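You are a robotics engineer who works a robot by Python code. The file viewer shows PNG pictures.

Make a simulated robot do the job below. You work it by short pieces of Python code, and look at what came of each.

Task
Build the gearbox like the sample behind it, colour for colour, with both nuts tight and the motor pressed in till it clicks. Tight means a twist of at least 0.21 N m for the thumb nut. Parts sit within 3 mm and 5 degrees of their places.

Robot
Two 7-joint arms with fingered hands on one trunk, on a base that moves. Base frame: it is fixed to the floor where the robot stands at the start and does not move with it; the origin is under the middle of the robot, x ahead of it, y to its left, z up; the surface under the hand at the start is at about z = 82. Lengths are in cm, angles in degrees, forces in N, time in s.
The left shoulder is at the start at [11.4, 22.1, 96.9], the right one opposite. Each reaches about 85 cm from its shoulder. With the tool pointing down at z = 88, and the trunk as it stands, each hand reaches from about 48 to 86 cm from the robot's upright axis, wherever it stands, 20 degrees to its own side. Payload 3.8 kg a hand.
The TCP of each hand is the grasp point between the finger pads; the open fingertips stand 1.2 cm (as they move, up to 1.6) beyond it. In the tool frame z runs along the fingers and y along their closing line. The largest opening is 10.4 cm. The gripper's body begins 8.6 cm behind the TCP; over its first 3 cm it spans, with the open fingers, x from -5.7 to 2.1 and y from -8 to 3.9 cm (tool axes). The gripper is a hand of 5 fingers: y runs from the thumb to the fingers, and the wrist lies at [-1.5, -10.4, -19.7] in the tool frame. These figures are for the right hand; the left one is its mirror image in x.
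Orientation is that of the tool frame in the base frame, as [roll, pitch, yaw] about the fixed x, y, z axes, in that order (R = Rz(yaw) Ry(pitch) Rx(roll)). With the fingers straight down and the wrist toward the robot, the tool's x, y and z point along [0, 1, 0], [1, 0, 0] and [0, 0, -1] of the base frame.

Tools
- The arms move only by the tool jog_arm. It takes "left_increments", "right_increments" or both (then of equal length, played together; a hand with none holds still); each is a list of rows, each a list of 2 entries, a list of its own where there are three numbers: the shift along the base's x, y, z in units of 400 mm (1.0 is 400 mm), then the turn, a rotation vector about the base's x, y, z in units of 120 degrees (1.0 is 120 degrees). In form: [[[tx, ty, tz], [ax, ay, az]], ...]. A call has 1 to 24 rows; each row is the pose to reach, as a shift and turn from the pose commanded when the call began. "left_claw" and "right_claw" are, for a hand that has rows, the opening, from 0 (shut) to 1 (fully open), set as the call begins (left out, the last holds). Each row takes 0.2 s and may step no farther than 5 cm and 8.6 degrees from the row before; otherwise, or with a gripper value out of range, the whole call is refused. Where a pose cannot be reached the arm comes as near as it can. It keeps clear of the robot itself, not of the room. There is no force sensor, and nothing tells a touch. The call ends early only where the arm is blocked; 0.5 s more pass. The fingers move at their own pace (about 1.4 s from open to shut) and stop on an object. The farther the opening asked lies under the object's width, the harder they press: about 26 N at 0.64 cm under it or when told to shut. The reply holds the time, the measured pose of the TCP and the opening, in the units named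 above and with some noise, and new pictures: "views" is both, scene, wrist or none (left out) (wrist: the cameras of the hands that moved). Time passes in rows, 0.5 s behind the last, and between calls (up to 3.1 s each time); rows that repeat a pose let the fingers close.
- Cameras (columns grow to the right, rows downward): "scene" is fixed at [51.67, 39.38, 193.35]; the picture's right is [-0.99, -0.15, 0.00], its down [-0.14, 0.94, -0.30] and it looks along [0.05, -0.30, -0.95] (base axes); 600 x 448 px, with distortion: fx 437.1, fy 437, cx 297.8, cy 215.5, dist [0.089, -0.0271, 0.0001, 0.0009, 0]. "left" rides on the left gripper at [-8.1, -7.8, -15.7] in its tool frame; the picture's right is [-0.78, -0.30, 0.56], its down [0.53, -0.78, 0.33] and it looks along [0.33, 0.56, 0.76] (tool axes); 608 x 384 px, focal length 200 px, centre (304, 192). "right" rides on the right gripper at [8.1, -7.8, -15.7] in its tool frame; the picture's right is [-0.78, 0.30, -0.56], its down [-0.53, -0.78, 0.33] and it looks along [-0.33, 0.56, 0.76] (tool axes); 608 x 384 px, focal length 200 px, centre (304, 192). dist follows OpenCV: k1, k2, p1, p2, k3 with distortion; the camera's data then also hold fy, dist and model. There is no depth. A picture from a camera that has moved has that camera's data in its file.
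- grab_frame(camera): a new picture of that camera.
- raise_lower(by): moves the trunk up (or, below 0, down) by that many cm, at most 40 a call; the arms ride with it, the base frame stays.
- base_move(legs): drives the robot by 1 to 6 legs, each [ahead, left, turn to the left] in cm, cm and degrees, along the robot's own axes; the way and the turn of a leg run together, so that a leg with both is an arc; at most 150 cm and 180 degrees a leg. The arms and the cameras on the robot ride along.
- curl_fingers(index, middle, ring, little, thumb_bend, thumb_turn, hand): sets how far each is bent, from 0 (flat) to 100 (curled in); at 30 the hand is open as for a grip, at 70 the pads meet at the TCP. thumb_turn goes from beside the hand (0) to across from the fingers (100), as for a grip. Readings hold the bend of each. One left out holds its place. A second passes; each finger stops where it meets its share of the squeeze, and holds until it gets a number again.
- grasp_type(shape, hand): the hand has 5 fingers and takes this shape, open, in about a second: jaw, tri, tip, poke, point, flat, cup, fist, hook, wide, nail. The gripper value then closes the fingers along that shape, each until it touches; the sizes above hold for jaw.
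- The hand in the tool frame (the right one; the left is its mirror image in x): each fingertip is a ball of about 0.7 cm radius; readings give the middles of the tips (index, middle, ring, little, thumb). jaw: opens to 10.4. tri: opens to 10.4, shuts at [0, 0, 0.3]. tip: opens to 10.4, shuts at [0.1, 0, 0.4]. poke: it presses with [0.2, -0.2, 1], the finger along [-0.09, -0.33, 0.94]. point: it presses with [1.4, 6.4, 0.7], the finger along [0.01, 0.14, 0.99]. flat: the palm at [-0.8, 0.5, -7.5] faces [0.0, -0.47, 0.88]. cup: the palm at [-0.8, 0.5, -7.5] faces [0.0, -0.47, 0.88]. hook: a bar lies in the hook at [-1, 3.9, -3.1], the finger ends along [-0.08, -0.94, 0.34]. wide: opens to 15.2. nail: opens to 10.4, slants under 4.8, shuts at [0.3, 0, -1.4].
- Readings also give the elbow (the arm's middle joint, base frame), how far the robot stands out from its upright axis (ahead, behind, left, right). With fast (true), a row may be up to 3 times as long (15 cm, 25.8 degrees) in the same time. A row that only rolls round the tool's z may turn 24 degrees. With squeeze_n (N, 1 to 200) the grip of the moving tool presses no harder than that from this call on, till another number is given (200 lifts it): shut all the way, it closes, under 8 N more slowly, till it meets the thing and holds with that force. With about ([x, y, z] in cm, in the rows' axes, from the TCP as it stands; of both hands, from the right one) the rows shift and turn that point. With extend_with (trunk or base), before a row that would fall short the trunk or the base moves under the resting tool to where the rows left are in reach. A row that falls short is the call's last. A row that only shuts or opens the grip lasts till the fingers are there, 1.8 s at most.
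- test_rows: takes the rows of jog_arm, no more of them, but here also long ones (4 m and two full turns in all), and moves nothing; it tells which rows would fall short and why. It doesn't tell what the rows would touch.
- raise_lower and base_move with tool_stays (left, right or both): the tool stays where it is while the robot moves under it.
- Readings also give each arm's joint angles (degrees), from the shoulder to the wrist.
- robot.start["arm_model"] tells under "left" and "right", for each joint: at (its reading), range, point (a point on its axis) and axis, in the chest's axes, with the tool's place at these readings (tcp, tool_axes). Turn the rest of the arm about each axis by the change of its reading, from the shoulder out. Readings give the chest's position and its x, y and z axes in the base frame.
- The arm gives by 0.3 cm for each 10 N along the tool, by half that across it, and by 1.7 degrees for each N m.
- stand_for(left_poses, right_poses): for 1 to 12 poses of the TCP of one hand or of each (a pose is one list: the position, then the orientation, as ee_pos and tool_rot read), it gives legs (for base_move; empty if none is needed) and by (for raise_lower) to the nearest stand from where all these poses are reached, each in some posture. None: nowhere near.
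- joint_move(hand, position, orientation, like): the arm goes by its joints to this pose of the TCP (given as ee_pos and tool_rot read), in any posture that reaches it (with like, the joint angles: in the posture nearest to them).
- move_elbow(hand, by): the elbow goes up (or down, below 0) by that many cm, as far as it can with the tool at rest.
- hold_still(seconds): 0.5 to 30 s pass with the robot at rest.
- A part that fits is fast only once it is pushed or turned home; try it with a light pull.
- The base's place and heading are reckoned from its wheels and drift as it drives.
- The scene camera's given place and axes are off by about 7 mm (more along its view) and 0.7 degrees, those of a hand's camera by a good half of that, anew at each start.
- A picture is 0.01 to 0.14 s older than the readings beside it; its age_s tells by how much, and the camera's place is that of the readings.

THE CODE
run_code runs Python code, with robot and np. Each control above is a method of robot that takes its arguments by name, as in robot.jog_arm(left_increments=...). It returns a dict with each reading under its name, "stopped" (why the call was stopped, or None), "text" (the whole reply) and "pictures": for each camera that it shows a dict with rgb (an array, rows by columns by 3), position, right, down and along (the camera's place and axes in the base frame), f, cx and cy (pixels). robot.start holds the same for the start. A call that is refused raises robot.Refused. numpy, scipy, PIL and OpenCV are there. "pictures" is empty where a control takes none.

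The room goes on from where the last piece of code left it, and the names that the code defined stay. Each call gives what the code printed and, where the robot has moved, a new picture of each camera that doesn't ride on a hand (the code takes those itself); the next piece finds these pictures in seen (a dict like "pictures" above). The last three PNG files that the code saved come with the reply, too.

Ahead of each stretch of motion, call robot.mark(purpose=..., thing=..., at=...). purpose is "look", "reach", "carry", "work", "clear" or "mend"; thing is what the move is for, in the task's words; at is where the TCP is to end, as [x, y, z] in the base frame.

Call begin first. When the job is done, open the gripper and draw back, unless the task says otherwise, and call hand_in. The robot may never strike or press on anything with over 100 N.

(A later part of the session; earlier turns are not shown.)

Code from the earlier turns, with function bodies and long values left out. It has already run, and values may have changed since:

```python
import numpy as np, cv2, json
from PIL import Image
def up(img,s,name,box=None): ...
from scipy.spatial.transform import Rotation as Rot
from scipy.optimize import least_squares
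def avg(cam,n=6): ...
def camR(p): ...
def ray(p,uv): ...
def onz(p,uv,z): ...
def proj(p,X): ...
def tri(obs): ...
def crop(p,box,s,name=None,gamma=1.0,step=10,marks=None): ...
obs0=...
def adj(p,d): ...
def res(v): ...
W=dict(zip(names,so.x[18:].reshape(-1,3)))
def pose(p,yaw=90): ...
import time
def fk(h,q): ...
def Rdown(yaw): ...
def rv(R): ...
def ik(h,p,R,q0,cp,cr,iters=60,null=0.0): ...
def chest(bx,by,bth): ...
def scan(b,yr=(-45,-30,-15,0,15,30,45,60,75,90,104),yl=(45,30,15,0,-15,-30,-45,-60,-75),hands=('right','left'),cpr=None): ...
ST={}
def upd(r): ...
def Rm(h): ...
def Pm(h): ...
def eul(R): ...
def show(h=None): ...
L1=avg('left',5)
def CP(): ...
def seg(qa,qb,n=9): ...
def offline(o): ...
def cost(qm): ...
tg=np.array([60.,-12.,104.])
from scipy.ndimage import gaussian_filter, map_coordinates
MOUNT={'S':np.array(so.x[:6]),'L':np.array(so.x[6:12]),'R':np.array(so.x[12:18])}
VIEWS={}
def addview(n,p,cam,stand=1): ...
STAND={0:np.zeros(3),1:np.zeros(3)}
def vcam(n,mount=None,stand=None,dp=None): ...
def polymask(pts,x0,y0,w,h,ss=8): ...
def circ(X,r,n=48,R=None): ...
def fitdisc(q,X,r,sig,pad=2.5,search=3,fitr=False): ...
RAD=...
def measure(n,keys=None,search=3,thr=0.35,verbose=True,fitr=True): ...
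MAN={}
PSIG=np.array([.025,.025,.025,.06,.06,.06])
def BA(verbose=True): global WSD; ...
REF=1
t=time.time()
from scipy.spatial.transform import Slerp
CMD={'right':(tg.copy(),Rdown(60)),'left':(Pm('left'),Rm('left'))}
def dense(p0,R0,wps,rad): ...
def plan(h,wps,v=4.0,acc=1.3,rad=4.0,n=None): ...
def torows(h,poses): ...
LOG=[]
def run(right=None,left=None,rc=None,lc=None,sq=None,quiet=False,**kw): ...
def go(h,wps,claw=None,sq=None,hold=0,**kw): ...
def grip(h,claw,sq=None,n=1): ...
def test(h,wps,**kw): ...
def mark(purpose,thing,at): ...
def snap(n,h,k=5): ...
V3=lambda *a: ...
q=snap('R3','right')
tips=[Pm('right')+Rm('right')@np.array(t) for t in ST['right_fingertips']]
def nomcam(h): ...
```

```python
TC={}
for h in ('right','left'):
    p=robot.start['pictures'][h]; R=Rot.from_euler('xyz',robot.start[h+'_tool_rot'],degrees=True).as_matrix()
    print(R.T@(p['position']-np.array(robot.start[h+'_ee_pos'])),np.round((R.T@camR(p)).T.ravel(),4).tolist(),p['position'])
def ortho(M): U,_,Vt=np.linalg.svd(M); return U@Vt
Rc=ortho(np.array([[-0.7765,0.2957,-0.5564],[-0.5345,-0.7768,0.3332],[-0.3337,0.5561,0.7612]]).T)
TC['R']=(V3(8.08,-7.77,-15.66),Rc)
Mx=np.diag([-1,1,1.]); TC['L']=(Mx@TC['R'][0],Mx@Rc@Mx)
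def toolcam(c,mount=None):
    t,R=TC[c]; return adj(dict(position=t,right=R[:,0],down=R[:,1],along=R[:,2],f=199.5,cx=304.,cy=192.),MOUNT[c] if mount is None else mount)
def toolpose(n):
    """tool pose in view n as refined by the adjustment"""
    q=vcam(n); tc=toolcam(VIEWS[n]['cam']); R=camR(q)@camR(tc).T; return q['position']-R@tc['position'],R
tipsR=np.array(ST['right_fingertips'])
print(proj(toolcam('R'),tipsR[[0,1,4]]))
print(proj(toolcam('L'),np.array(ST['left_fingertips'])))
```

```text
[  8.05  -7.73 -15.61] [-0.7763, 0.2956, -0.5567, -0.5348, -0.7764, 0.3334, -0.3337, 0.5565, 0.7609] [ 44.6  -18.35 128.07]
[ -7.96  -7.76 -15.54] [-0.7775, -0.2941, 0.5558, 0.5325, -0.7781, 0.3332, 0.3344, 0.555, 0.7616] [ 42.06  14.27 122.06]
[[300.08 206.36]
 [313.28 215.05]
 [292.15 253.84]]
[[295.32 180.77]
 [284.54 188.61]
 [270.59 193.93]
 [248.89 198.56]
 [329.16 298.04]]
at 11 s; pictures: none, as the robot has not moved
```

```python
TIPOBS=[('R',tipsR[0],(300.45,205.25),0.9),('R',tipsR[1],(311.9,213.8),0.9),('R',tipsR[4],(293,253.3),1.0)]
tl=np.array(ST['left_fingertips'])
TIPOBS+=[('L',tl[1],(282,190.7),1.5),('L',tl[2],(269.3,196.3),1.5)]
PSIG=np.array([.055,.055,.055,.09,.09,.09])
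PRI=[]  # extra priors: function(Xdict)->residuals
def BA(verbose=True,last=6):
    vn=[n for n in VIEWS if VIEWS[n]['obs'] or any(a==n for a,b in MAN)]
    O=[]
    for n in vn:
        for k,uv in VIEWS[n]['obs'].items(): O.append((n,k,uv,0.45 if k.startswith('sh') else 0.22))
    for (n,k),uv in MAN.items():
        if k not in VIEWS[n]['obs']: O.append((n,k,uv,0.6))
    from collections import Counter
    cnt=Counter(o[1] for o in O); O=[o for o in O if cnt[o[1]]>1]
    pk=sorted({o[1] for o in O}); pi={k:i for i,k in enumerate(pk)}
    sts=[s for s in STAND if s!=REF and any(VIEWS[n]['stand']==s for n in vn)]
    nS=18+3*len(sts); nV=nS+6*len(vn)
    x0=np.r_[MOUNT['S'],MOUNT['L'],MOUNT['R'],np.ravel([STAND[s] for s in sts]),np.ravel([VIEWS[n]['dp'] for n in vn]),np.ravel([W[k] for k in pk])]
    by={n:[o for o in O if o[0]==n] for n in vn}
    arr={n:(np.array([pi[o[1]] for o in by[n]],int),np.array([o[2] for o in by[n]]),np.array([o[3] for o in by[n]])) for n in vn}
    sg=np.array([PSIG*(0.01 if VIEWS[n]['cam']=='S' else 1) for n in vn])
    def unpack(x):
        M={c:x[6*i:6*i+6] for i,c in enumerate('SLR')}; SS={s:x[18+3*i:21+3*i] for i,s in enumerate(sts)}; SS[REF]=np.zeros(3)
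        return M,SS,x[nS:nV].reshape(-1,6),x[nV:].reshape(-1,3)
    cache={}
    def f(x):
        M,SS,D,X=unpack(x); r=[]
        for i,n in enumerate(vn):
            if not len(by[n]): continue
            a,uv,s=arr[n]; key=np.r_[M[VIEWS[n]['cam']],SS[VIEWS[n]['stand']],D[i],X[a].ravel()].tobytes()
            if (n,key) not in cache:
                q=vcam(n,M[VIEWS[n]['cam']],SS[VIEWS[n]['stand']],D[i])
                cache[(n,key)]=((np.atleast_2d(proj(q,X[a]))-uv)/s[:,None]).ravel()
            r.append(cache[(n,key)])
        r.append((D/sg).ravel())
        r+= [M['S']/[.7,.7,1.2,.6,.6,.6],M['L']/[.3,.3,.35,.35,.35,.35],M['R']/[.3,.3,.35,.35,.35,.35]]+[SS[s]/[.6,.6,.6] for s in sts]
        key=np.r_[M['L'],M['R']].tobytes()
        if key not in cache:
            tcs={c:toolcam(c,M[c]) for c in 'LR'}; cache[key]=np.concatenate([(proj(tcs[c],t)-uv)/s for c,t,uv,s in TIPOBS])
        r.append(cache[key])
        h=[X[pi[k]] for k in ('h1','h2','h3','h4')]
        r+=[(h[0]-2*h[1]+h[2])/.005,(h[1]-2*h[2]+h[3])/.005,[(h[0][2]-h[3][2])/.01,(X[pi['dot']][2]-h[0][2])/.04]]
        for g in PRI: r.append(np.atleast_1d(g(lambda k:X[pi[k]])))
        return np.concatenate(r)
    so=least_squares(f,x0,loss='soft_l1',max_nfev=15)
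    M,SS,D,X=unpack(so.x)
    for c in M: MOUNT[c]=M[c].copy()
    for s in SS: STAND[s]=SS[s].copy()
    for i,n in enumerate(vn): VIEWS[n]['dp']=D[i].copy()
    for k in pk: W[k]=X[pi[k]].copy()
    C=np.linalg.inv(so.jac.T@so.jac); sd=np.sqrt(np.diag(C))
    global WSD; WSD={k:sd[nV+3*pi[k]:nV+3*pi[k]+3] for k in pk}
    if verbose:
        print('cost %.1f'%so.cost,'n',len(so.fun)-len(x0))
        for i,c in enumerate('SLR'): print(c,MOUNT[c],'+-',sd[6*i:6*i+6])
        for n in vn[-last:]:
            q=vcam(n); e=[(o[1],proj(q,W[o[1]])-o[2],o[3]) for o in by[n]]
            if e: print(n,'dp',VIEWS[n]['dp'],'rms %.2f'%np.sqrt(np.mean([x[1]**2 for x in e])),[(k,np.round(d,1)) for k,d,s in e if np.abs(d).max()>3*s])
BA()
for k in ('sh1','sh2','sh3','sh4','h1','h4','stLt','stRt','w1','purR','red'): print(k,W[k],WSD[k])
print(toolpose('R3')[0],CMD['right'][0],Pm('right'))
```

```text
cost 44.4 n 288
S [ 0.19  0.59  0.36  0.39 -0.1  -0.1 ] +- [0.32 0.35 0.3  0.17 0.16 0.17]
L [ 0.   -0.13  0.36  0.06  0.59 -0.11] +- [0.12 0.11 0.19 0.16 0.17 0.15]
R [-0.15  0.   -0.35 -0.    0.42  0.14] +- [0.08 0.08 0.16 0.15 0.12 0.14]
L0 dp [ 0.03 -0.03  0.01 -0.    0.   -0.  ] rms 0.24 []
R0 dp [-0.02 -0.01 -0.04 -0.02 -0.05 -0.02] rms 0.23 []
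L1 dp [-0.03  0.04 -0.01 -0.01  0.02 -0.01] rms 0.19 []
R1 dp [ 0.02  0.01  0.    0.01  0.   -0.03] rms 0.30 []
R2 dp [ 0.02 -0.01  0.11  0.04 -0.    0.  ] rms 0.23 []
R3 dp [ 0.    0.04 -0.04 -0.06  0.16  0.06] rms 0.38 []
sh1 [64.48 -6.58 89.78] [0.13 0.08 0.23]
sh2 [60.53 -6.69 89.76] [0.13 0.09 0.24]
sh3 [56.55 -6.73 89.79] [0.11 0.07 0.22]
sh4 [52.58 -6.8  89.77] [0.1  0.08 0.22]
h1 [74.35 19.36 83.9 ] [0.17 0.13 0.22]
h4 [77.8   5.48 83.89] [0.16 0.11 0.22]
stLt [72.08 28.54 90.83] [0.2  0.2  0.24]
stRt [79.    0.44 90.98] [0.19 0.11 0.24]
w1 [61.88 25.87 82.8 ] [0.16 0.15 0.25]
purR [39.01  0.7  83.6 ] [0.1  0.11 0.23]
red [ 37.34 -12.07  83.76] [0.11 0.1  0.25]
[64.73 -6.33 92.14] [64.65 -6.38 92.  ] [64.77 -6.38 92.08]
at 11 s; pictures: none, as the robot has not moved
```

```python
r=go('right',[(V3(64.38,-6.81,88.8),Rdown(60))],claw=0.2)
q=snap('R4','right',4); a=crop(q,(250,185,350,285),7,None,0.7)
print(ST['right_fingertips'])
r=grip('right',0.0,sq=10)
q2=snap('R5','right',4); b=crop(q2,(250,185,350,285),7,None,0.7)
Image.fromarray(np.hstack([a,b])).save('a.png')
```

```text
right n 4 at [64.5  -6.81 88.89] err [0.12 0.   0.09] [-0.05 -0.09  0.  ] open 2.09 q [110.  60. -68. 104.  99. -73.  -8.] elb [ 39. -39.  98.]
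[[0.81, 1.83, 0.45], [-0.97, 1.75, 0.38], [-2.51, -0.74, -5.48], [-3.73, -0.72, -6.24], [-0.04, -1.95, 0.4]]
right n 1 at [64.53 -6.79 88.84] err [0.15 0.02 0.04] [-0.   0.  -0.1] open 0.01 q [110.  60. -68. 104.  99. -73.  -8.] elb [ 39. -39.  98.]
tips [[0.87, 0.77, 0.36], [-0.87, 0.15, 0.3], [-2.56, -0.68, -5.92], [-3.58, -0.82, -6.43], [-0.12, -0.48, 0.16]] [69.0, 71.0, 98.0, 99.0, 71.0, 100.0]
at 14 s; pictures: scene, a.png
```

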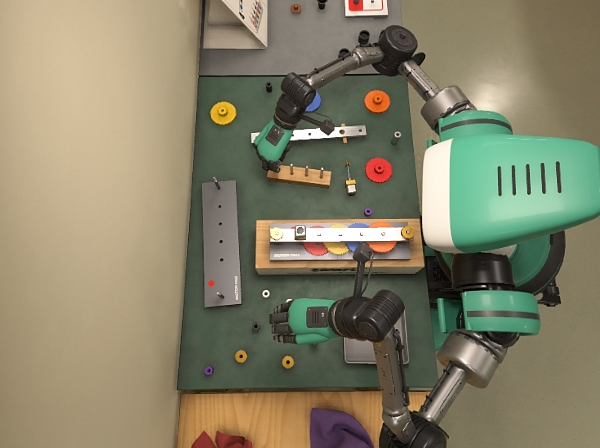

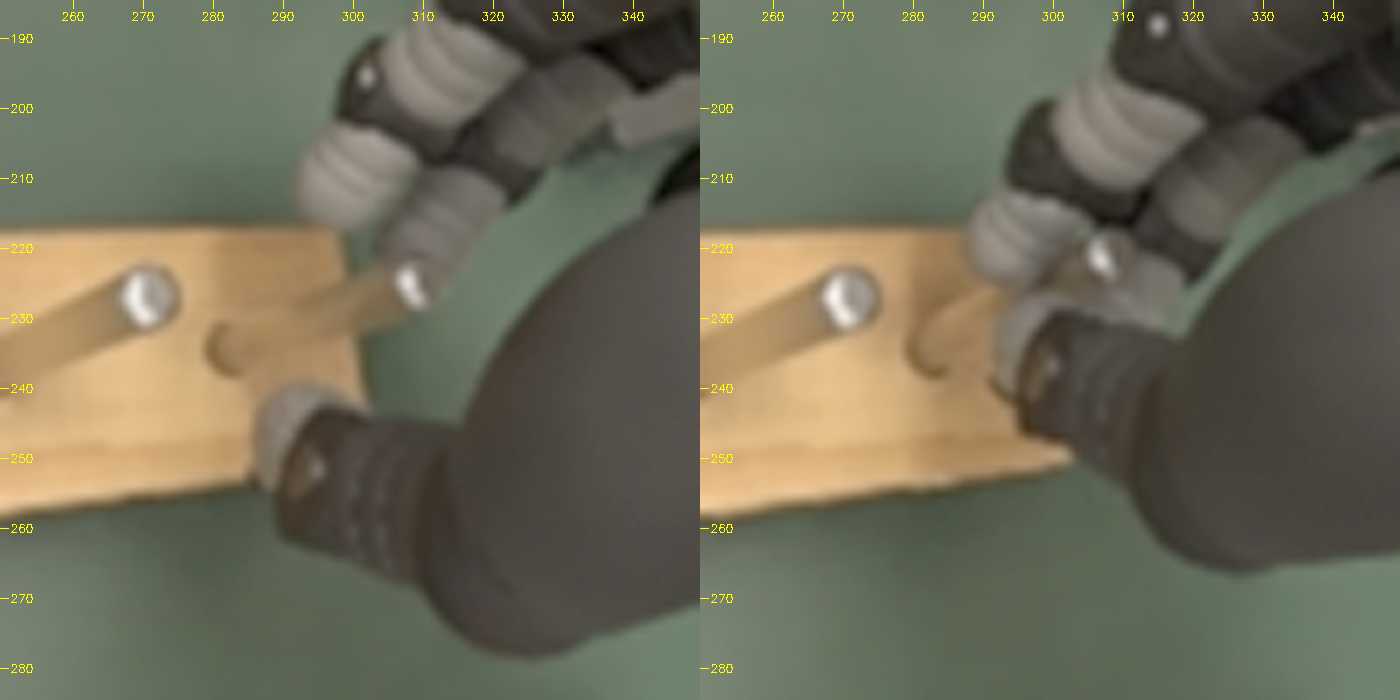

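```python
mark('mend','first shaft',CMD['right'][0])
r=upd(robot.grasp_type(shape='tip',hand='right')); print(ST['right_fingertips'],ST['right_bend'],ST['right_opening'])
r=grip('right',0.18,sq=8)
q=snap('R6','right',4)
tc=toolcam('R'); 
crop(q,(240,175,360,295),9,'a.png',0.7,marks=proj(tc,np.array(ST['right_fingertips'])[[0,4]]))
```

```text
[[0.38, 5.48, 0.38], [-0.88, -0.5, -4.43], [-2.52, -0.61, -5.65], [-3.59, -0.78, -6.35], [-0.04, -5.37, 0.3]] [32.0, 91.0, 96.0, 98.0, 34.0, 98.0] 9.61
right n 1 at [64.53 -6.8  88.85] err [0.15 0.01 0.05] [-0.   0.  -0.1] open 1.97 q [110.  60. -68. 104.  99. -73.  -8.] elb [ 39. -39.  98.]
tips [[0.11, 1.57, 0.29], [-0.85, -0.38, -4.67], [-2.52, -0.65, -5.5], [-3.65, -0.88, -6.22], [-0.05, -1.69, 0.25]] [63.0, 93.0, 95.0, 96.0, 62.0, 100.0]
at 17 s; pictures: scene, a.png
```

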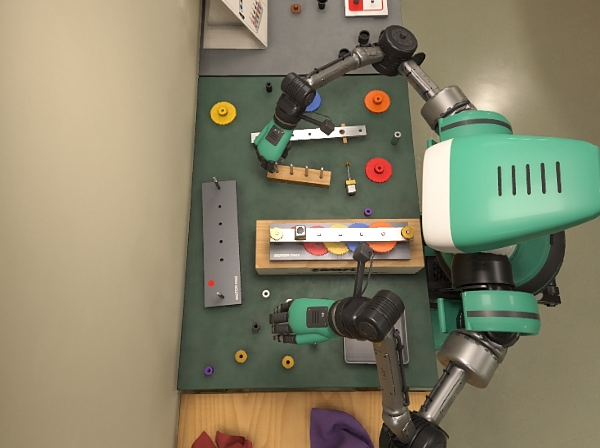

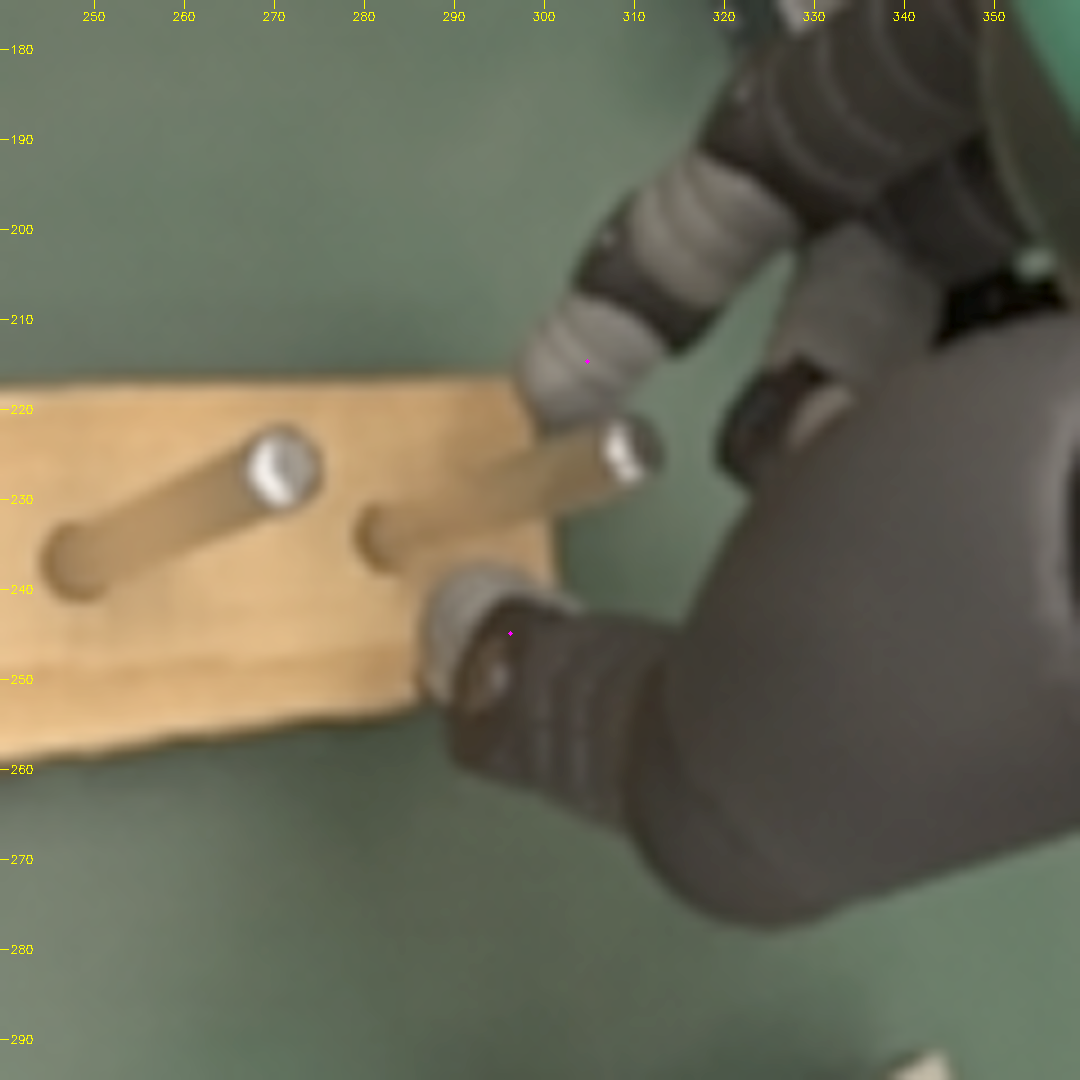

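```python
def intool(c,uv,z): return onz(toolcam(c),uv,z)
print(intool('R',(308.8,224.7),-0.9), intool('R',(282.3,234.3),88.87-84.25))
s=intool('R',(308.8,224.7),-0.9); d=s-[0.03,0.03,0]; d[2]=0
mark('reach','first shaft',CMD['right'][0]+Rdown(60)@d)
r=go('right',[(CMD['right'][0]+Rdown(60)@d,Rdown(60))],n=1)
r=grip('right',0.0,sq=8)
q=snap('R7','right',4)
crop(q,(240,175,360,295),9,'a.png',0.7,marks=proj(tc,np.array(ST['right_fingertips'])[[0,4]]))
```

```text
[-0.03  0.18 -0.9 ] [-0.16  0.32  4.62]
right n 1 at [64.54 -6.89 88.72] err [ 0.04 -0.18 -0.08] [-0.   0.  -0.1] open 1.87 q [110.  60. -68. 104.  99. -73.  -8.] elb [ 39. -39.  98.]
right n 1 at [64.54 -6.88 88.7 ] err [ 0.04 -0.17 -0.1 ] [-0.   0.  -0.1] open 0.4 q [110.  60. -68. 104.  99. -73.  -8.] elb [ 39. -39.  98.]
tips [[0.04, 0.71, 0.31], [-0.93, -0.38, -5.16], [-2.53, -0.68, -5.99], [-3.59, -0.67, -6.56], [-0.03, -1.04, 0.3]] [69.0, 96.0, 98.0, 99.0, 67.0, 100.0]
at 19 s; pictures: scene, a.png
```

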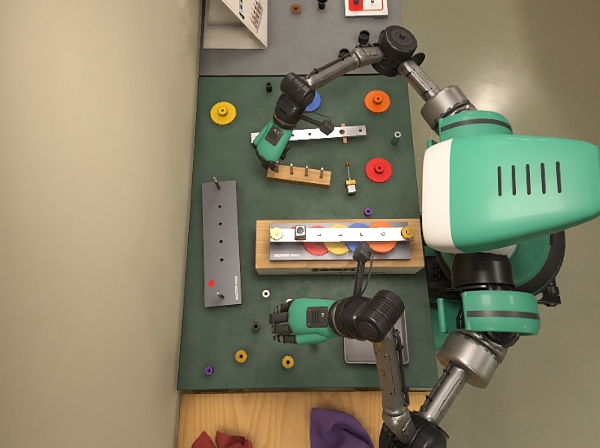

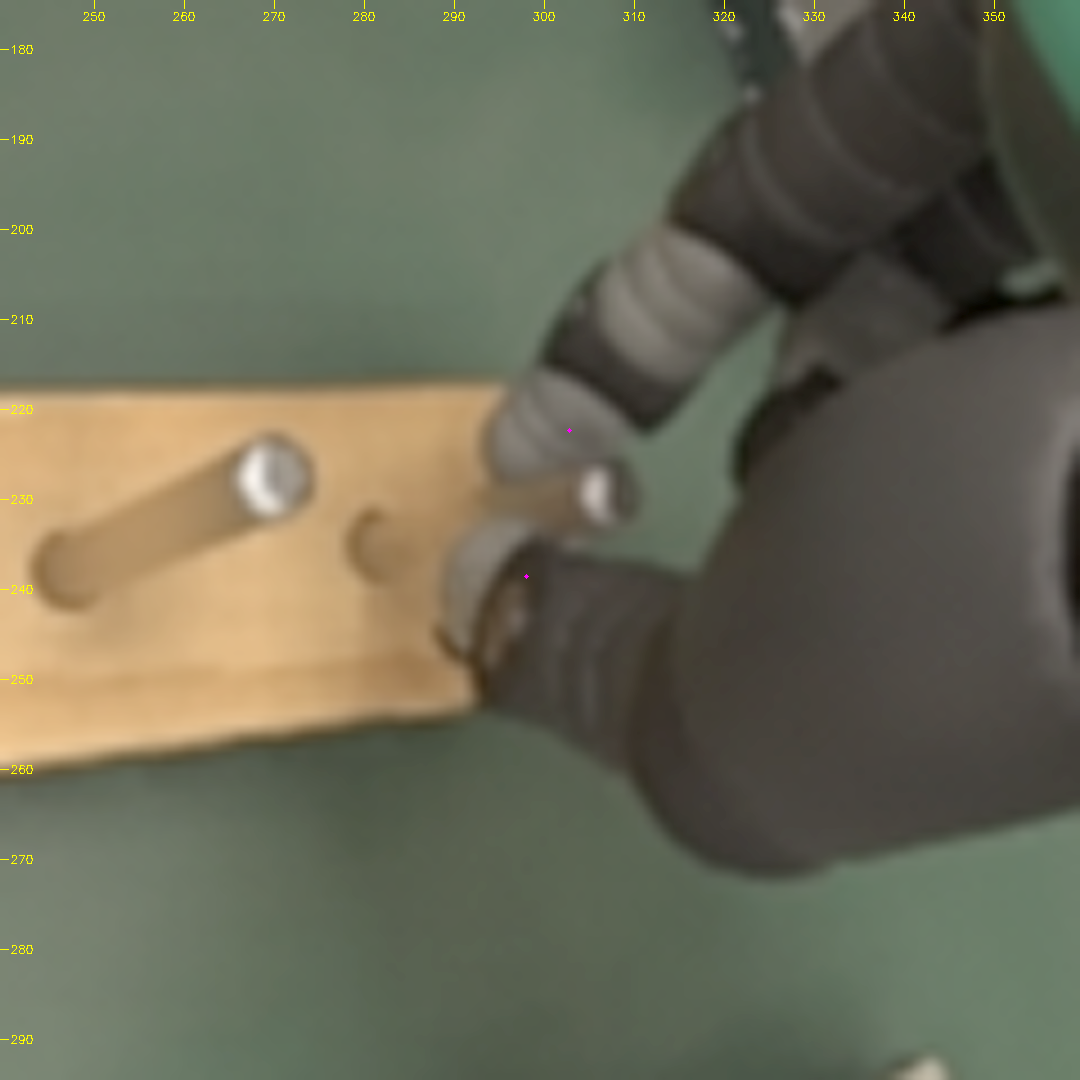

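```python
print(intool('R',(306.3,229.3),-0.9), intool('R',(281.5,235),88.87-84.25))
p0=CMD['right'][0].copy(); YP=45
mark('carry','first shaft',W['h1']+[0,0,5])
wps=[(p0+[0,0,6],Rdown(60)),(V3(73,4,95.5),Rdown(50)),(W['h1']+[0,0,11],Rdown(YP)),(W['h1']+[0,0,8.2],Rdown(YP))]
test('right',wps,v=3.2,acc=0.8,rad=3)
r=go('right',wps,v=3.2,acc=0.8,rad=3)
q=snap('R8','right',6); print(ST['right_fingertips'])
crop(q,(0,0,608,384),2.5,'c.png',0.8,step=20)
crop(q,(235,195,335,275),12,'a.png',0.6,marks=proj(q,[W['h1'],W['h2']]))
```

```text
[ 0.08 -0.36 -0.9 ] [-0.1   0.2   4.62]
16 every row is in reach
right n 16 at [74.44 19.27 92.06] err [ 0.09 -0.09 -0.04] [ 0.14 -0.   -0.2 ] open 0.18 q [121.   5. -76.  51.  82. -70.  10.] elb [ 48. -13. 102.]
[[0.14, 0.63, 0.44], [-0.95, -0.18, -5.79], [-2.56, -0.48, -6.51], [-3.71, -0.61, -7.19], [-0.03, -1.04, 0.3]]
at 23 s; pictures: scene, c.png, a.png
```

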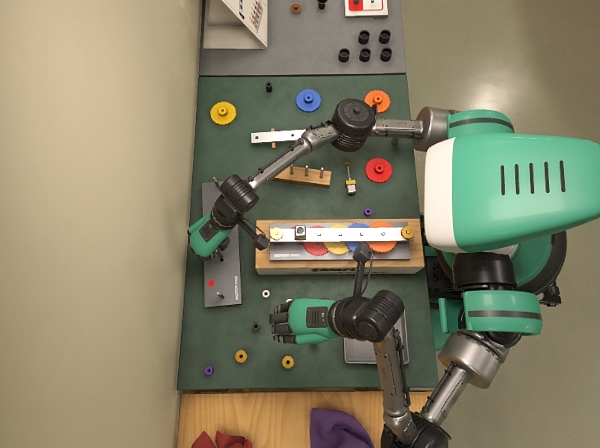

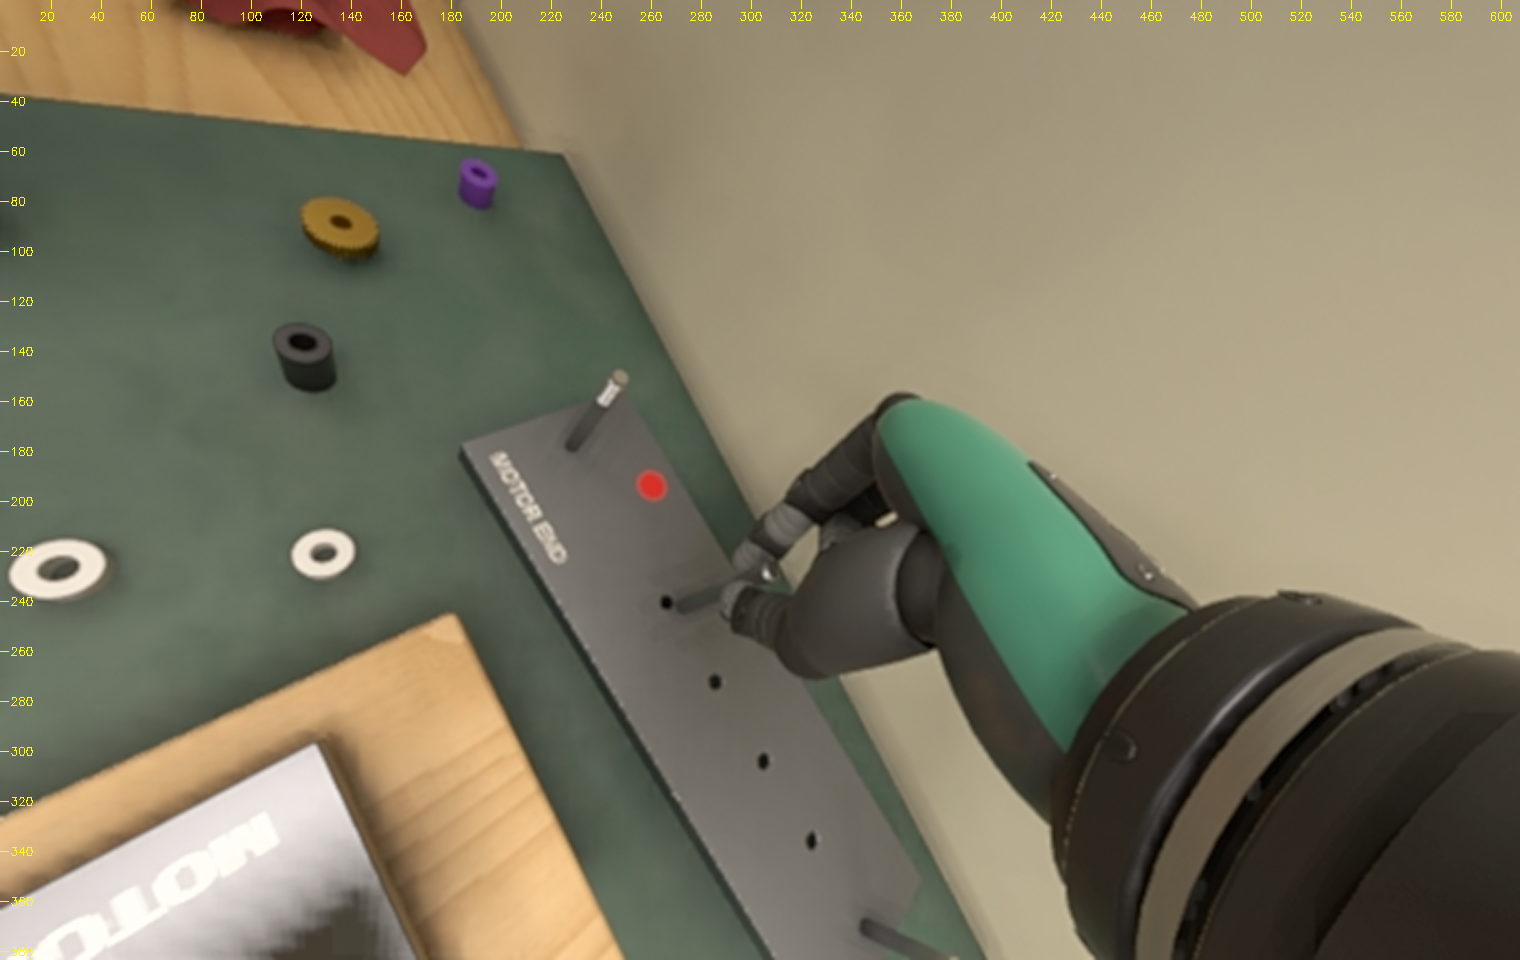

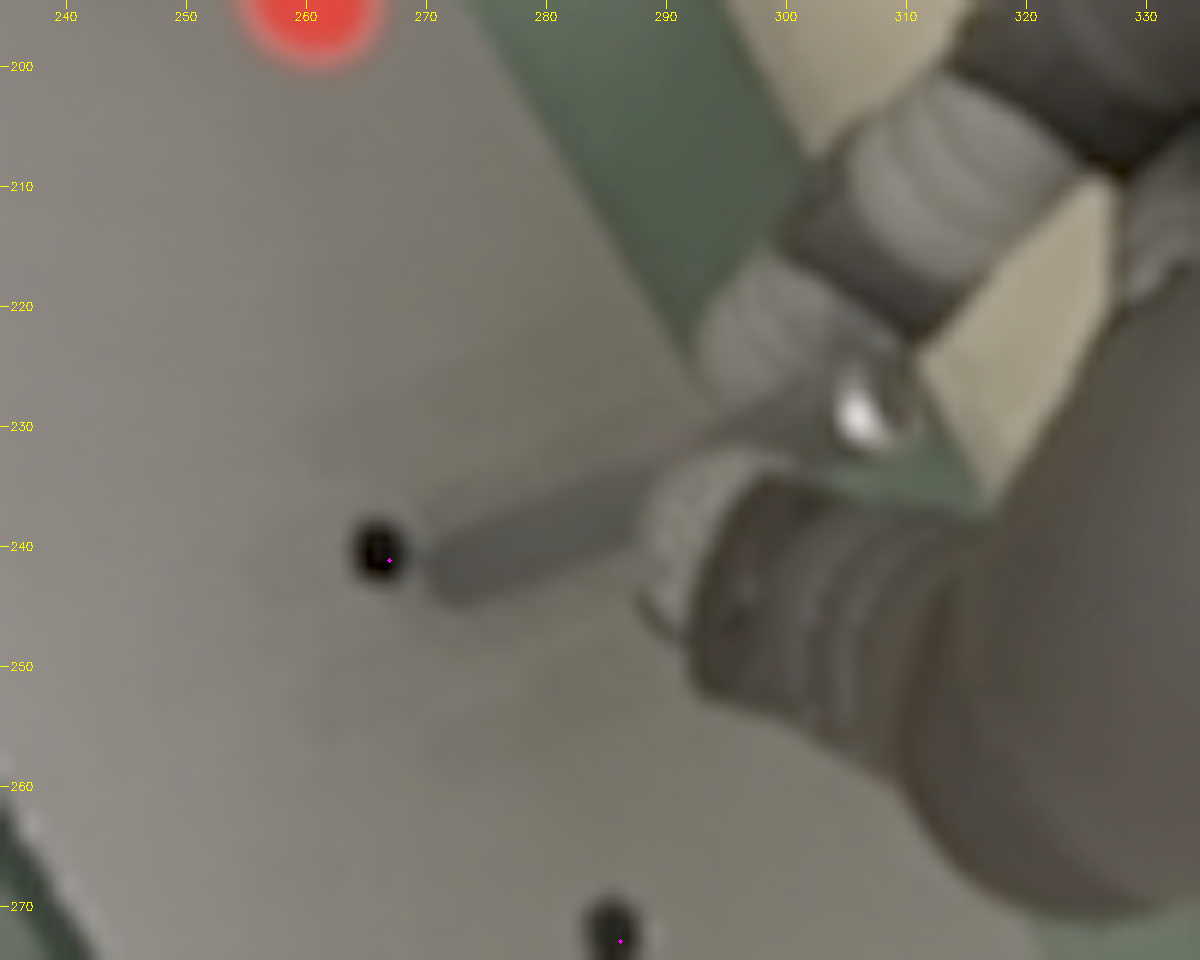

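```python
RAD.update(blkL=.42,purL=.42)
measure('R8',['h1','h2','h3','h4','dot','w1','w2','nutA','blkL','purL'],search=2)
for k,uv in dict(stLt=(247.3,150.2),blockTop2=(181.5,244.5),Splate2=(126.5,296)).items(): MAN[('R8',k)]=np.array(uv,float)
qL=snap('L2','left',6); measure('L2',['h1','h2','h3','dot','w1','w2','nutA','nutB','tubeL','blkL'],search=2)
BA(last=3)
q=vcam('R8');qL=vcam('L2'); Sx=avg('scene',6)
print(toolpose('R8')[0],CMD['right'][0],W['h1'])
c=proj(qL,W['h1']+[0,0,3]); a=crop(qL,(c[0]-35,c[1]-35,c[0]+35,c[1]+35),10,None,0.6,marks=proj(qL,[W['h1']+[0,0,z] for z in range(0,10)]))
qS=adj(Sx,MOUNT['S']); c=proj(qS,W['h1']+[0,0,3]); b=crop(qS,(c[0]-35,c[1]-35,c[0]+35,c[1]+35),10,None,0.6,marks=proj(qS,[W['h1']+[0,0,z] for z in range(0,10,3)]))
Image.fromarray(np.hstack([a,b])).save('a.png')
```

```text
R8 h1[-0.5 -0.6] e0.16 r0.34; h2[-0.6 -0.6] e0.02 r0.35; h3[-0.6 -0.5] e0.03 r0.34; h4[-0.6 -0.3] e0.06 r0.34; dot[-0.7 -0.8] e0.04 r0.81; w1[-1.4 -0.4] e0.02 r0.39; w2[-3.3 -0.5] e0.02 r0.41; nutA[-0.9 -0.5] e0.02 r0.39; blkL[-2.1 -1.5] e0.02 r0.43; purL[ 0.1 -0.7] e0.11 r0.36
L2 h1[-0.3  0.5] e0.10 r0.35; h2[-0.2  0.5] e0.14 r0.36; h3[-0.1  0.5] e0.19 r0.34; dot[-0.3  0.4] e0.08 r0.82; w1[-0.2  0.7] e0.10 r0.35; w2[-0.3  0.9] e0.03 r0.35; nutA[-0.4  0.5] e0.09 r0.38; nutB[-0.4  0.8] e0.08 r0.40; tubeL[-0.5  1. ] e0.08 r0.43; blkL[-0.6  0.7] e0.17 r0.37
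cost 50.0 n 334
S [ 0.28  0.49  0.25  0.31 -0.14 -0.21] +- [0.29 0.31 0.21 0.15 0.15 0.12]
L [ 0.03 -0.16  0.36 -0.01  0.54 -0.2 ] +- [0.11 0.1  0.16 0.13 0.14 0.13]
R [-0.13  0.03 -0.31  0.08  0.37  0.1 ] +- [0.08 0.07 0.15 0.11 0.1  0.11]
R3 dp [-0.01  0.02 -0.04 -0.04  0.15  0.06] rms 0.40 []
R8 dp [ 0.01  0.01  0.01 -0.02  0.01  0.01] rms 0.09 []
L2 dp [ 0.03 -0.03  0.05  0.01  0.02 -0.04] rms 0.05 []
[74.29 19.37 92.25] [74.35 19.36 92.1 ] [74.34 19.46 83.85]
at 23 s; pictures: a.png
```

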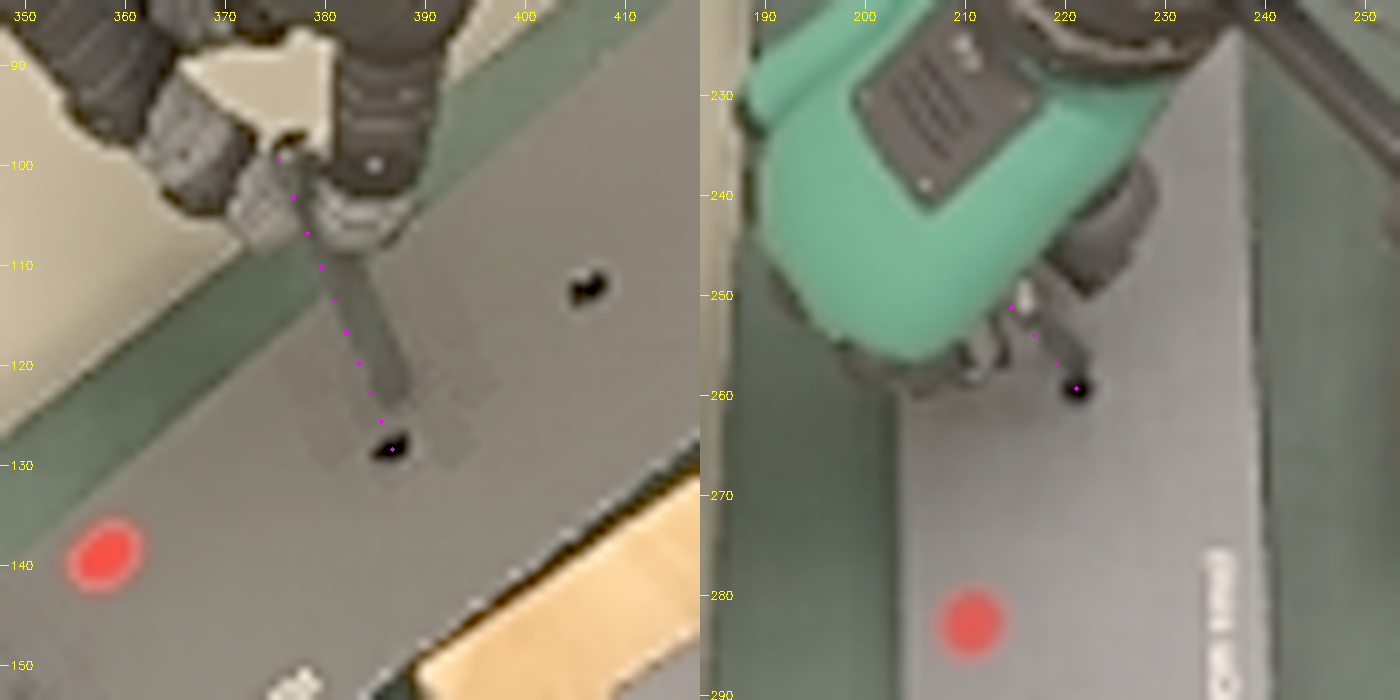

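```python
def unit(v): v=np.array(v,float); return v/np.linalg.norm(v,axis=-1,keepdims=True)
def e_side(q,A,B,r,t0=0.1,t1=0.9,n=10,sides=(1,-1)):
    a=unit(B-A); P=A+np.linspace(t0,t1,n)[:,None]*(B-A); d=P-q['position']; d=d-np.outer(d@a,a); dn=np.linalg.norm(d,axis=1,keepdims=True); d=d/dn
    nn=np.cross(a,d); k=np.clip(r/dn,0,.99); out=[]
    for s in sides: out.append((P+r*(s*nn*np.sqrt(1-k*k)-k*d),np.tile(a,(n,1))))
    return np.vstack([o[0] for o in out]),np.vstack([o[1] for o in out])
def e_arc(q,C,a,r,a0=-70,a1=70,n=9):
    a=unit(a); d=q['position']-C; e1=unit(d-(d@a)*a); e2=np.cross(a,e1); t=np.radians(np.linspace(a0,a1,n))[:,None]
    return C+r*(np.cos(t)*e1+np.sin(t)*e2), -np.sin(t)*e1+np.cos(t)*e2
def e_line(P,Q,n=10,t0=.05,t1=.95):
    return P+np.linspace(t0,t1,n)[:,None]*(Q-P),np.tile(unit(Q-P),(n,1))
def cat(*e): return np.vstack([x[0] for x in e]),np.vstack([x[1] for x in e])
def edgefit(model,x0,views,prior=None,rng=(3,2,1.5,1.5),thr=2.0,skip=None,sig=0.25,chan=None,verbose=True):
    x=np.array(x0,float); dbg={}
    for Rg in rng:
        M=[]
        for vi,q in enumerate(views):
            P,Tn=model(x,q,vi); uv=np.atleast_2d(proj(q,P)); tg=unit(np.atleast_2d(proj(q,P+0.02*Tn))-uv); nr=np.stack([-tg[:,1],tg[:,0]],1)
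            s=np.arange(-Rg-1,Rg+1.01,.25); img=q['flt'] if chan is None else chan(q['flt'])
            prof=0
            for tt in (-.7,0,.7):
                xy=uv[:,None]+s[None,:,None]*nr[:,None]+tt*tg[:,None]
                prof=prof+np.stack([map_coordinates(img[...,c],[xy[...,1],xy[...,0]],order=3,mode='nearest',prefilter=False) for c in range(img.shape[2])],-1)/3
            g=np.linalg.norm(prof[:,4:]-prof[:,:-4],axis=2)/np.sqrt(img.shape[2]); ss=s[2:-2]
            pk=(g[:,1:-1]>=g[:,:-2])&(g[:,1:-1]>=g[:,2:]); sc=np.where(pk,np.sqrt(g[:,1:-1])*np.exp(-(ss[1:-1]/Rg)**2),0)
            j=sc.argmax(1)+1; i=np.arange(len(j)); den=g[i,j-1]-2*g[i,j]+g[i,j+1]
            off=ss[j]+0.125*(g[i,j-1]-g[i,j+1])/np.where(np.abs(den)<1e-9,-1,den)
            H,Wd=img.shape[:2]; ok=(sc.max(1)>0)&(g[i,j]>thr)&(uv[:,0]>2)&(uv[:,0]<Wd-3)&(uv[:,1]>2)&(uv[:,1]<H-3)
            if skip is not None: ok&=~skip(q,vi,uv,P)
            M.append((uv+off[:,None]*nr,nr,ok)); dbg[vi]=(uv+off[:,None]*nr)[ok]
        def f(x):
            r=[(((np.atleast_2d(proj(q,model(x,q,vi)[0]))-m)*nr).sum(1)/sig)[ok] for vi,(q,(m,nr,ok)) in enumerate(zip(views,M))]
            if prior is not None: r.append(np.atleast_1d(prior(x)))
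            return np.concatenate(r)
        so=least_squares(f,x,loss='cauchy',f_scale=1.5); x=so.x
    try: sd=np.sqrt(np.diag(np.linalg.inv(so.jac.T@so.jac)))
    except Exception: sd=np.full(len(x),np.nan)
    if verbose: print('fit',np.round(x,3).tolist(),'sd',np.round(sd,3).tolist(),'n',[int(m[2].sum()) for m in M],'med %.2f px'%(np.median(np.abs(so.fun))*sig))
    return x,sd,dbg
def overlay(views,model,x,dbg,name,half=35,s=9,gamma=.6,cen=None):
    ims=[]
    for vi,q in enumerate(views):
        uv=np.atleast_2d(proj(q,model(x,q,vi)[0])); c=np.round((uv.min(0)+uv.max(0))/2 if cen is None else proj(q,cen)).astype(int)
        c=np.clip(c,half,[q['rgb'].shape[1]-half,q['rgb'].shape[0]-half])
        im=crop(q,(c[0]-half,c[1]-half,c[0]+half,c[1]+half),s,None,gamma,marks=uv,step=10 if s>=4 else 20)
        for m in (dbg or {}).get(vi,[]): cv2.circle(im,(int((m[0]-c[0]+half+.5)*s),int((m[1]-c[1]+half+.5)*s)),1,(0,255,0),-1)
        ims.append(im)
    Image.fromarray(np.hstack(ims)).save(name)
def near(uv,c,r): return np.linalg.norm(uv-c,axis=1)<r
def shaftmodel(x,q,vi):
    A=x[:3]; a=unit([x[3],x[4],1]); B=A+a*x[5]; r=x[6]
    return cat(e_side(q,A,B,r,0.04,0.55,12),e_arc(q,A,a,r,-75,75,9))
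A0,_=tri([(q,(272.8,241.7)),(qL,(386.5,122.5)),(qS,(221,256.5))]); B0,e=tri([(q,(306.8,228.7)),(qL,(376.3,98.3)),(qS,(216,250))]); print(A0,_,B0,e)
def shprior(x,tops,L=None):
    B=x[:3]+unit([x[3],x[4],1])*x[5]
    return np.r_[np.concatenate([(proj(v,B)-uv)/0.35 for v,uv in tops]),(x[6]-.4)/.03,[] if L is None else (x[5]-L)/0.01]
tops=[(q,(306.8,228.7)),(qL,(376.3,98.3)),(qS,(216,250))]
x,sd,dbg=edgefit(shaftmodel,np.r_[A0,(B0-A0)[:2]/7.5,7.5,.4],[q,qL,qS],prior=lambda x:shprior(x,tops),thr=1.5,skip=lambda v,vi,uv,P:near(uv,proj(v,W['h1']),[4.3,3.5,2.8][vi]))
overlay([q,qL,qS],shaftmodel,x,dbg,'a.png',half=25,s=10)
print('tip-hole',x[:3]-W['h1'],'tilt',np.degrees(x[3:5]),'top',x[:3]+unit([x[3],x[4],1])*x[5])
```

```text
[74.11 19.12 85.89] [array([-0.1, -0.3]), array([ 0.1, -0. ]), array([-0. , -0.1])] [74.   19.24 93.28] [array([ 0.2, -0.4]), array([ 0.3, -0.1]), array([0. , 0.1])]
fit [74.192, 19.034, 85.695, -0.007, 0.025, 7.366, 0.379] sd [0.034, 0.01, 0.061, 0.016, 0.004, 0.17, 0.005] n [30, 33, 27] med 0.10 px
tip-hole [-0.15 -0.43  1.85] tilt [-0.4   1.41] top [74.14 19.22 93.06]
at 23 s; pictures: a.png
```

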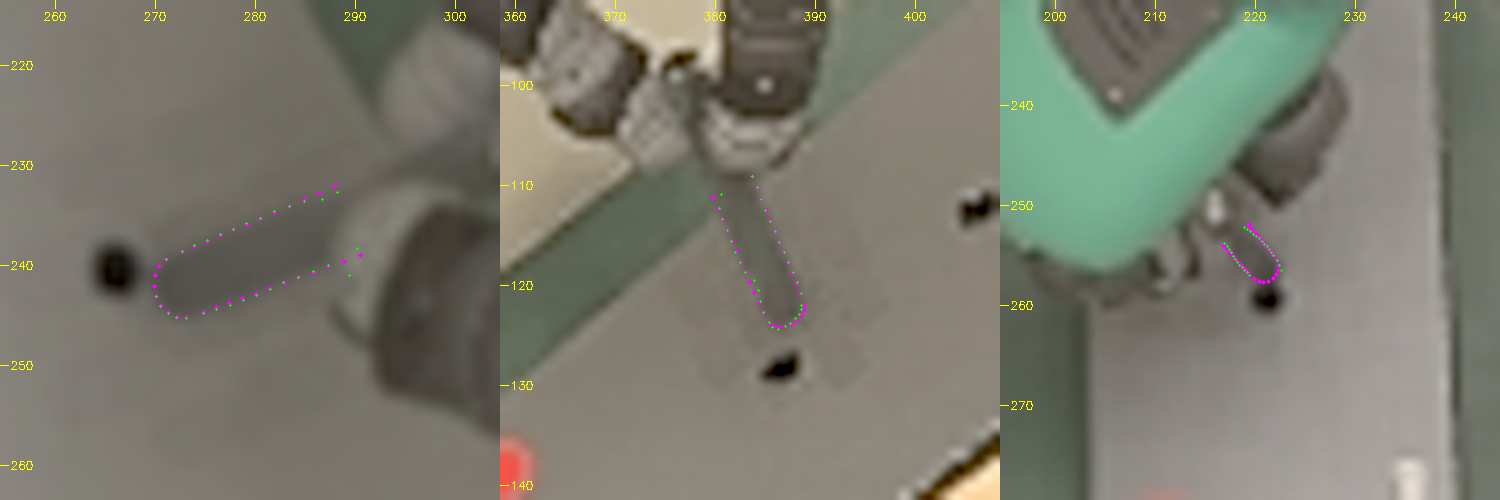

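```python
def correct(h,A,axis,goal,tiltfrac=1.0,yaw=0):
    """new commanded pose that takes held point A (axis 'axis') upright to goal"""
    p,R=CMD[h]; w=np.cross(unit(axis),[0,0,1])*tiltfrac
    D=Rot.from_euler('z',yaw,degrees=True).as_matrix()@Rot.from_rotvec(w).as_matrix()
    return np.array(goal)+D@(p-A),D@R
HK=['h1','h2','h3','h4']
def relocate(n,keys=('h1','h2','h3','h4','dot'),search=2,thr=0.3,verbose=True):
    """refine only this view's pose from known points"""
    V=VIEWS[n]; measure(n,list(keys),search=search,thr=thr,verbose=verbose,fitr=False)
    ks=list(V['obs'])
    if not ks: return vcam(n)
    X=np.array([W[k] for k in ks]); uv=np.array([V['obs'][k] for k in ks])
    so=least_squares(lambda d:np.r_[((proj(vcam(n,dp=d),X)-uv)/.15).ravel(),d/PSIG/1.3],np.zeros(6),loss='soft_l1'); V['dp']=so.x
    if verbose: print('   dp',so.x,'res',np.round(np.atleast_2d(proj(vcam(n),X)-uv),1).tolist())
    return vcam(n)
for k in HK: RAD[k]=.37
tgtp=correct('right',x[:3],[x[3],x[4],1],W['h1']+[0,0,0.55])
r=go('right',[tgtp],n=3)
snap('R9','right',6); q=relocate('R9',['h2','h3','h4','dot','w1','blkL','nutA'])
snap('L3','left',6); qL=relocate('L3',['h2','h3','dot','w1','w2','blkL','nutA','nutB'])
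qS=adj(avg('scene',6),MOUNT['S'])
tops=[(q,(306.8,228.7))]
x0=np.r_[W['h1']+[0,0,.55],0,0,7.4,.38]
x,sd,dbg=edgefit(shaftmodel,x0,[q,qL,qS],prior=lambda x:shprior(x,tops,7.4),thr=1.5,skip=lambda v,vi,uv,P:near(uv,proj(v,W['h1']),[3.6,3.2,2.6][vi]))
overlay([q,qL,qS],shaftmodel,x,dbg,'a.png',half=25,s=10)
print('tip-hole',x[:3]-W['h1'],'tilt',np.degrees(x[3:5]))
crop(q,(255,215,320,255),20,'b.png',0.6,marks=proj(q,circ(W['h1'],.42,16)))
```

```text
right n 3 at [74.53 19.64 90.92] err [-0.01  0.    0.11] [-0.21 -0.33 -0.21] open 0.27 q [119.   5. -76.  52.  81. -69.  11.] elb [ 48. -14. 102.]
R9 h2[-0.4 -0.9] e0.02 r0.37; h3[-0.7 -0.9] e0.04 r0.37; h4[-0.7 -0.9] e0.05 r0.37; dot[-0.1 -0.5] e0.04 r0.80; w1[ 0.5 -1.1] e0.05 r0.42; blkL[ 0.9 -0.6] e0.02 r0.42; nutA[ 0.9 -0.2] e0.03 r0.40
   dp [ 0.05  0.07 -0.11  0.04 -0.03 -0.12] res [[0.0, 0.1], [0.1, -0.0], [-0.1, -0.0], [0.0, 0.1], [0.1, -0.1], [-0.1, 0.0], [-0.1, -0.0]]
L3 h2[-0.1  0.2] e0.10 r0.37; h3[0.1 0.1] e0.18 r0.37; dot[-0.1  0.1] e0.08 r0.80; w1[-0.2  0.3] e0.13 r0.42; w2[-0.3  0.4] e0.08 r0.42; blkL[-0.3  0.2] e0.18 r0.42; nutA[-0.3  0.2] e0.10 r0.40; nutB[-0.3  0.3] e0.08 r0.40
   dp [ 0.05 -0.04  0.06 -0.    0.01 -0.06] res [[0.0, -0.0], [-0.1, 0.1], [-0.0, 0.0], [0.0, -0.0], [0.1, -0.0], [0.0, 0.0], [0.0, -0.0], [-0.1, -0.0]]
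fit [74.149, 19.382, 84.491, 0.014, 0.017, 7.4, 0.388] sd [0.082, 0.014, 0.204, 0.03, 0.006, 0.01, 0.006] n [23, 23, 17] med 0.11 px
tip-hole [-0.19 -0.08  0.64] tilt [0.81 0.96]
at 24 s; pictures: scene, a.png, b.png
```

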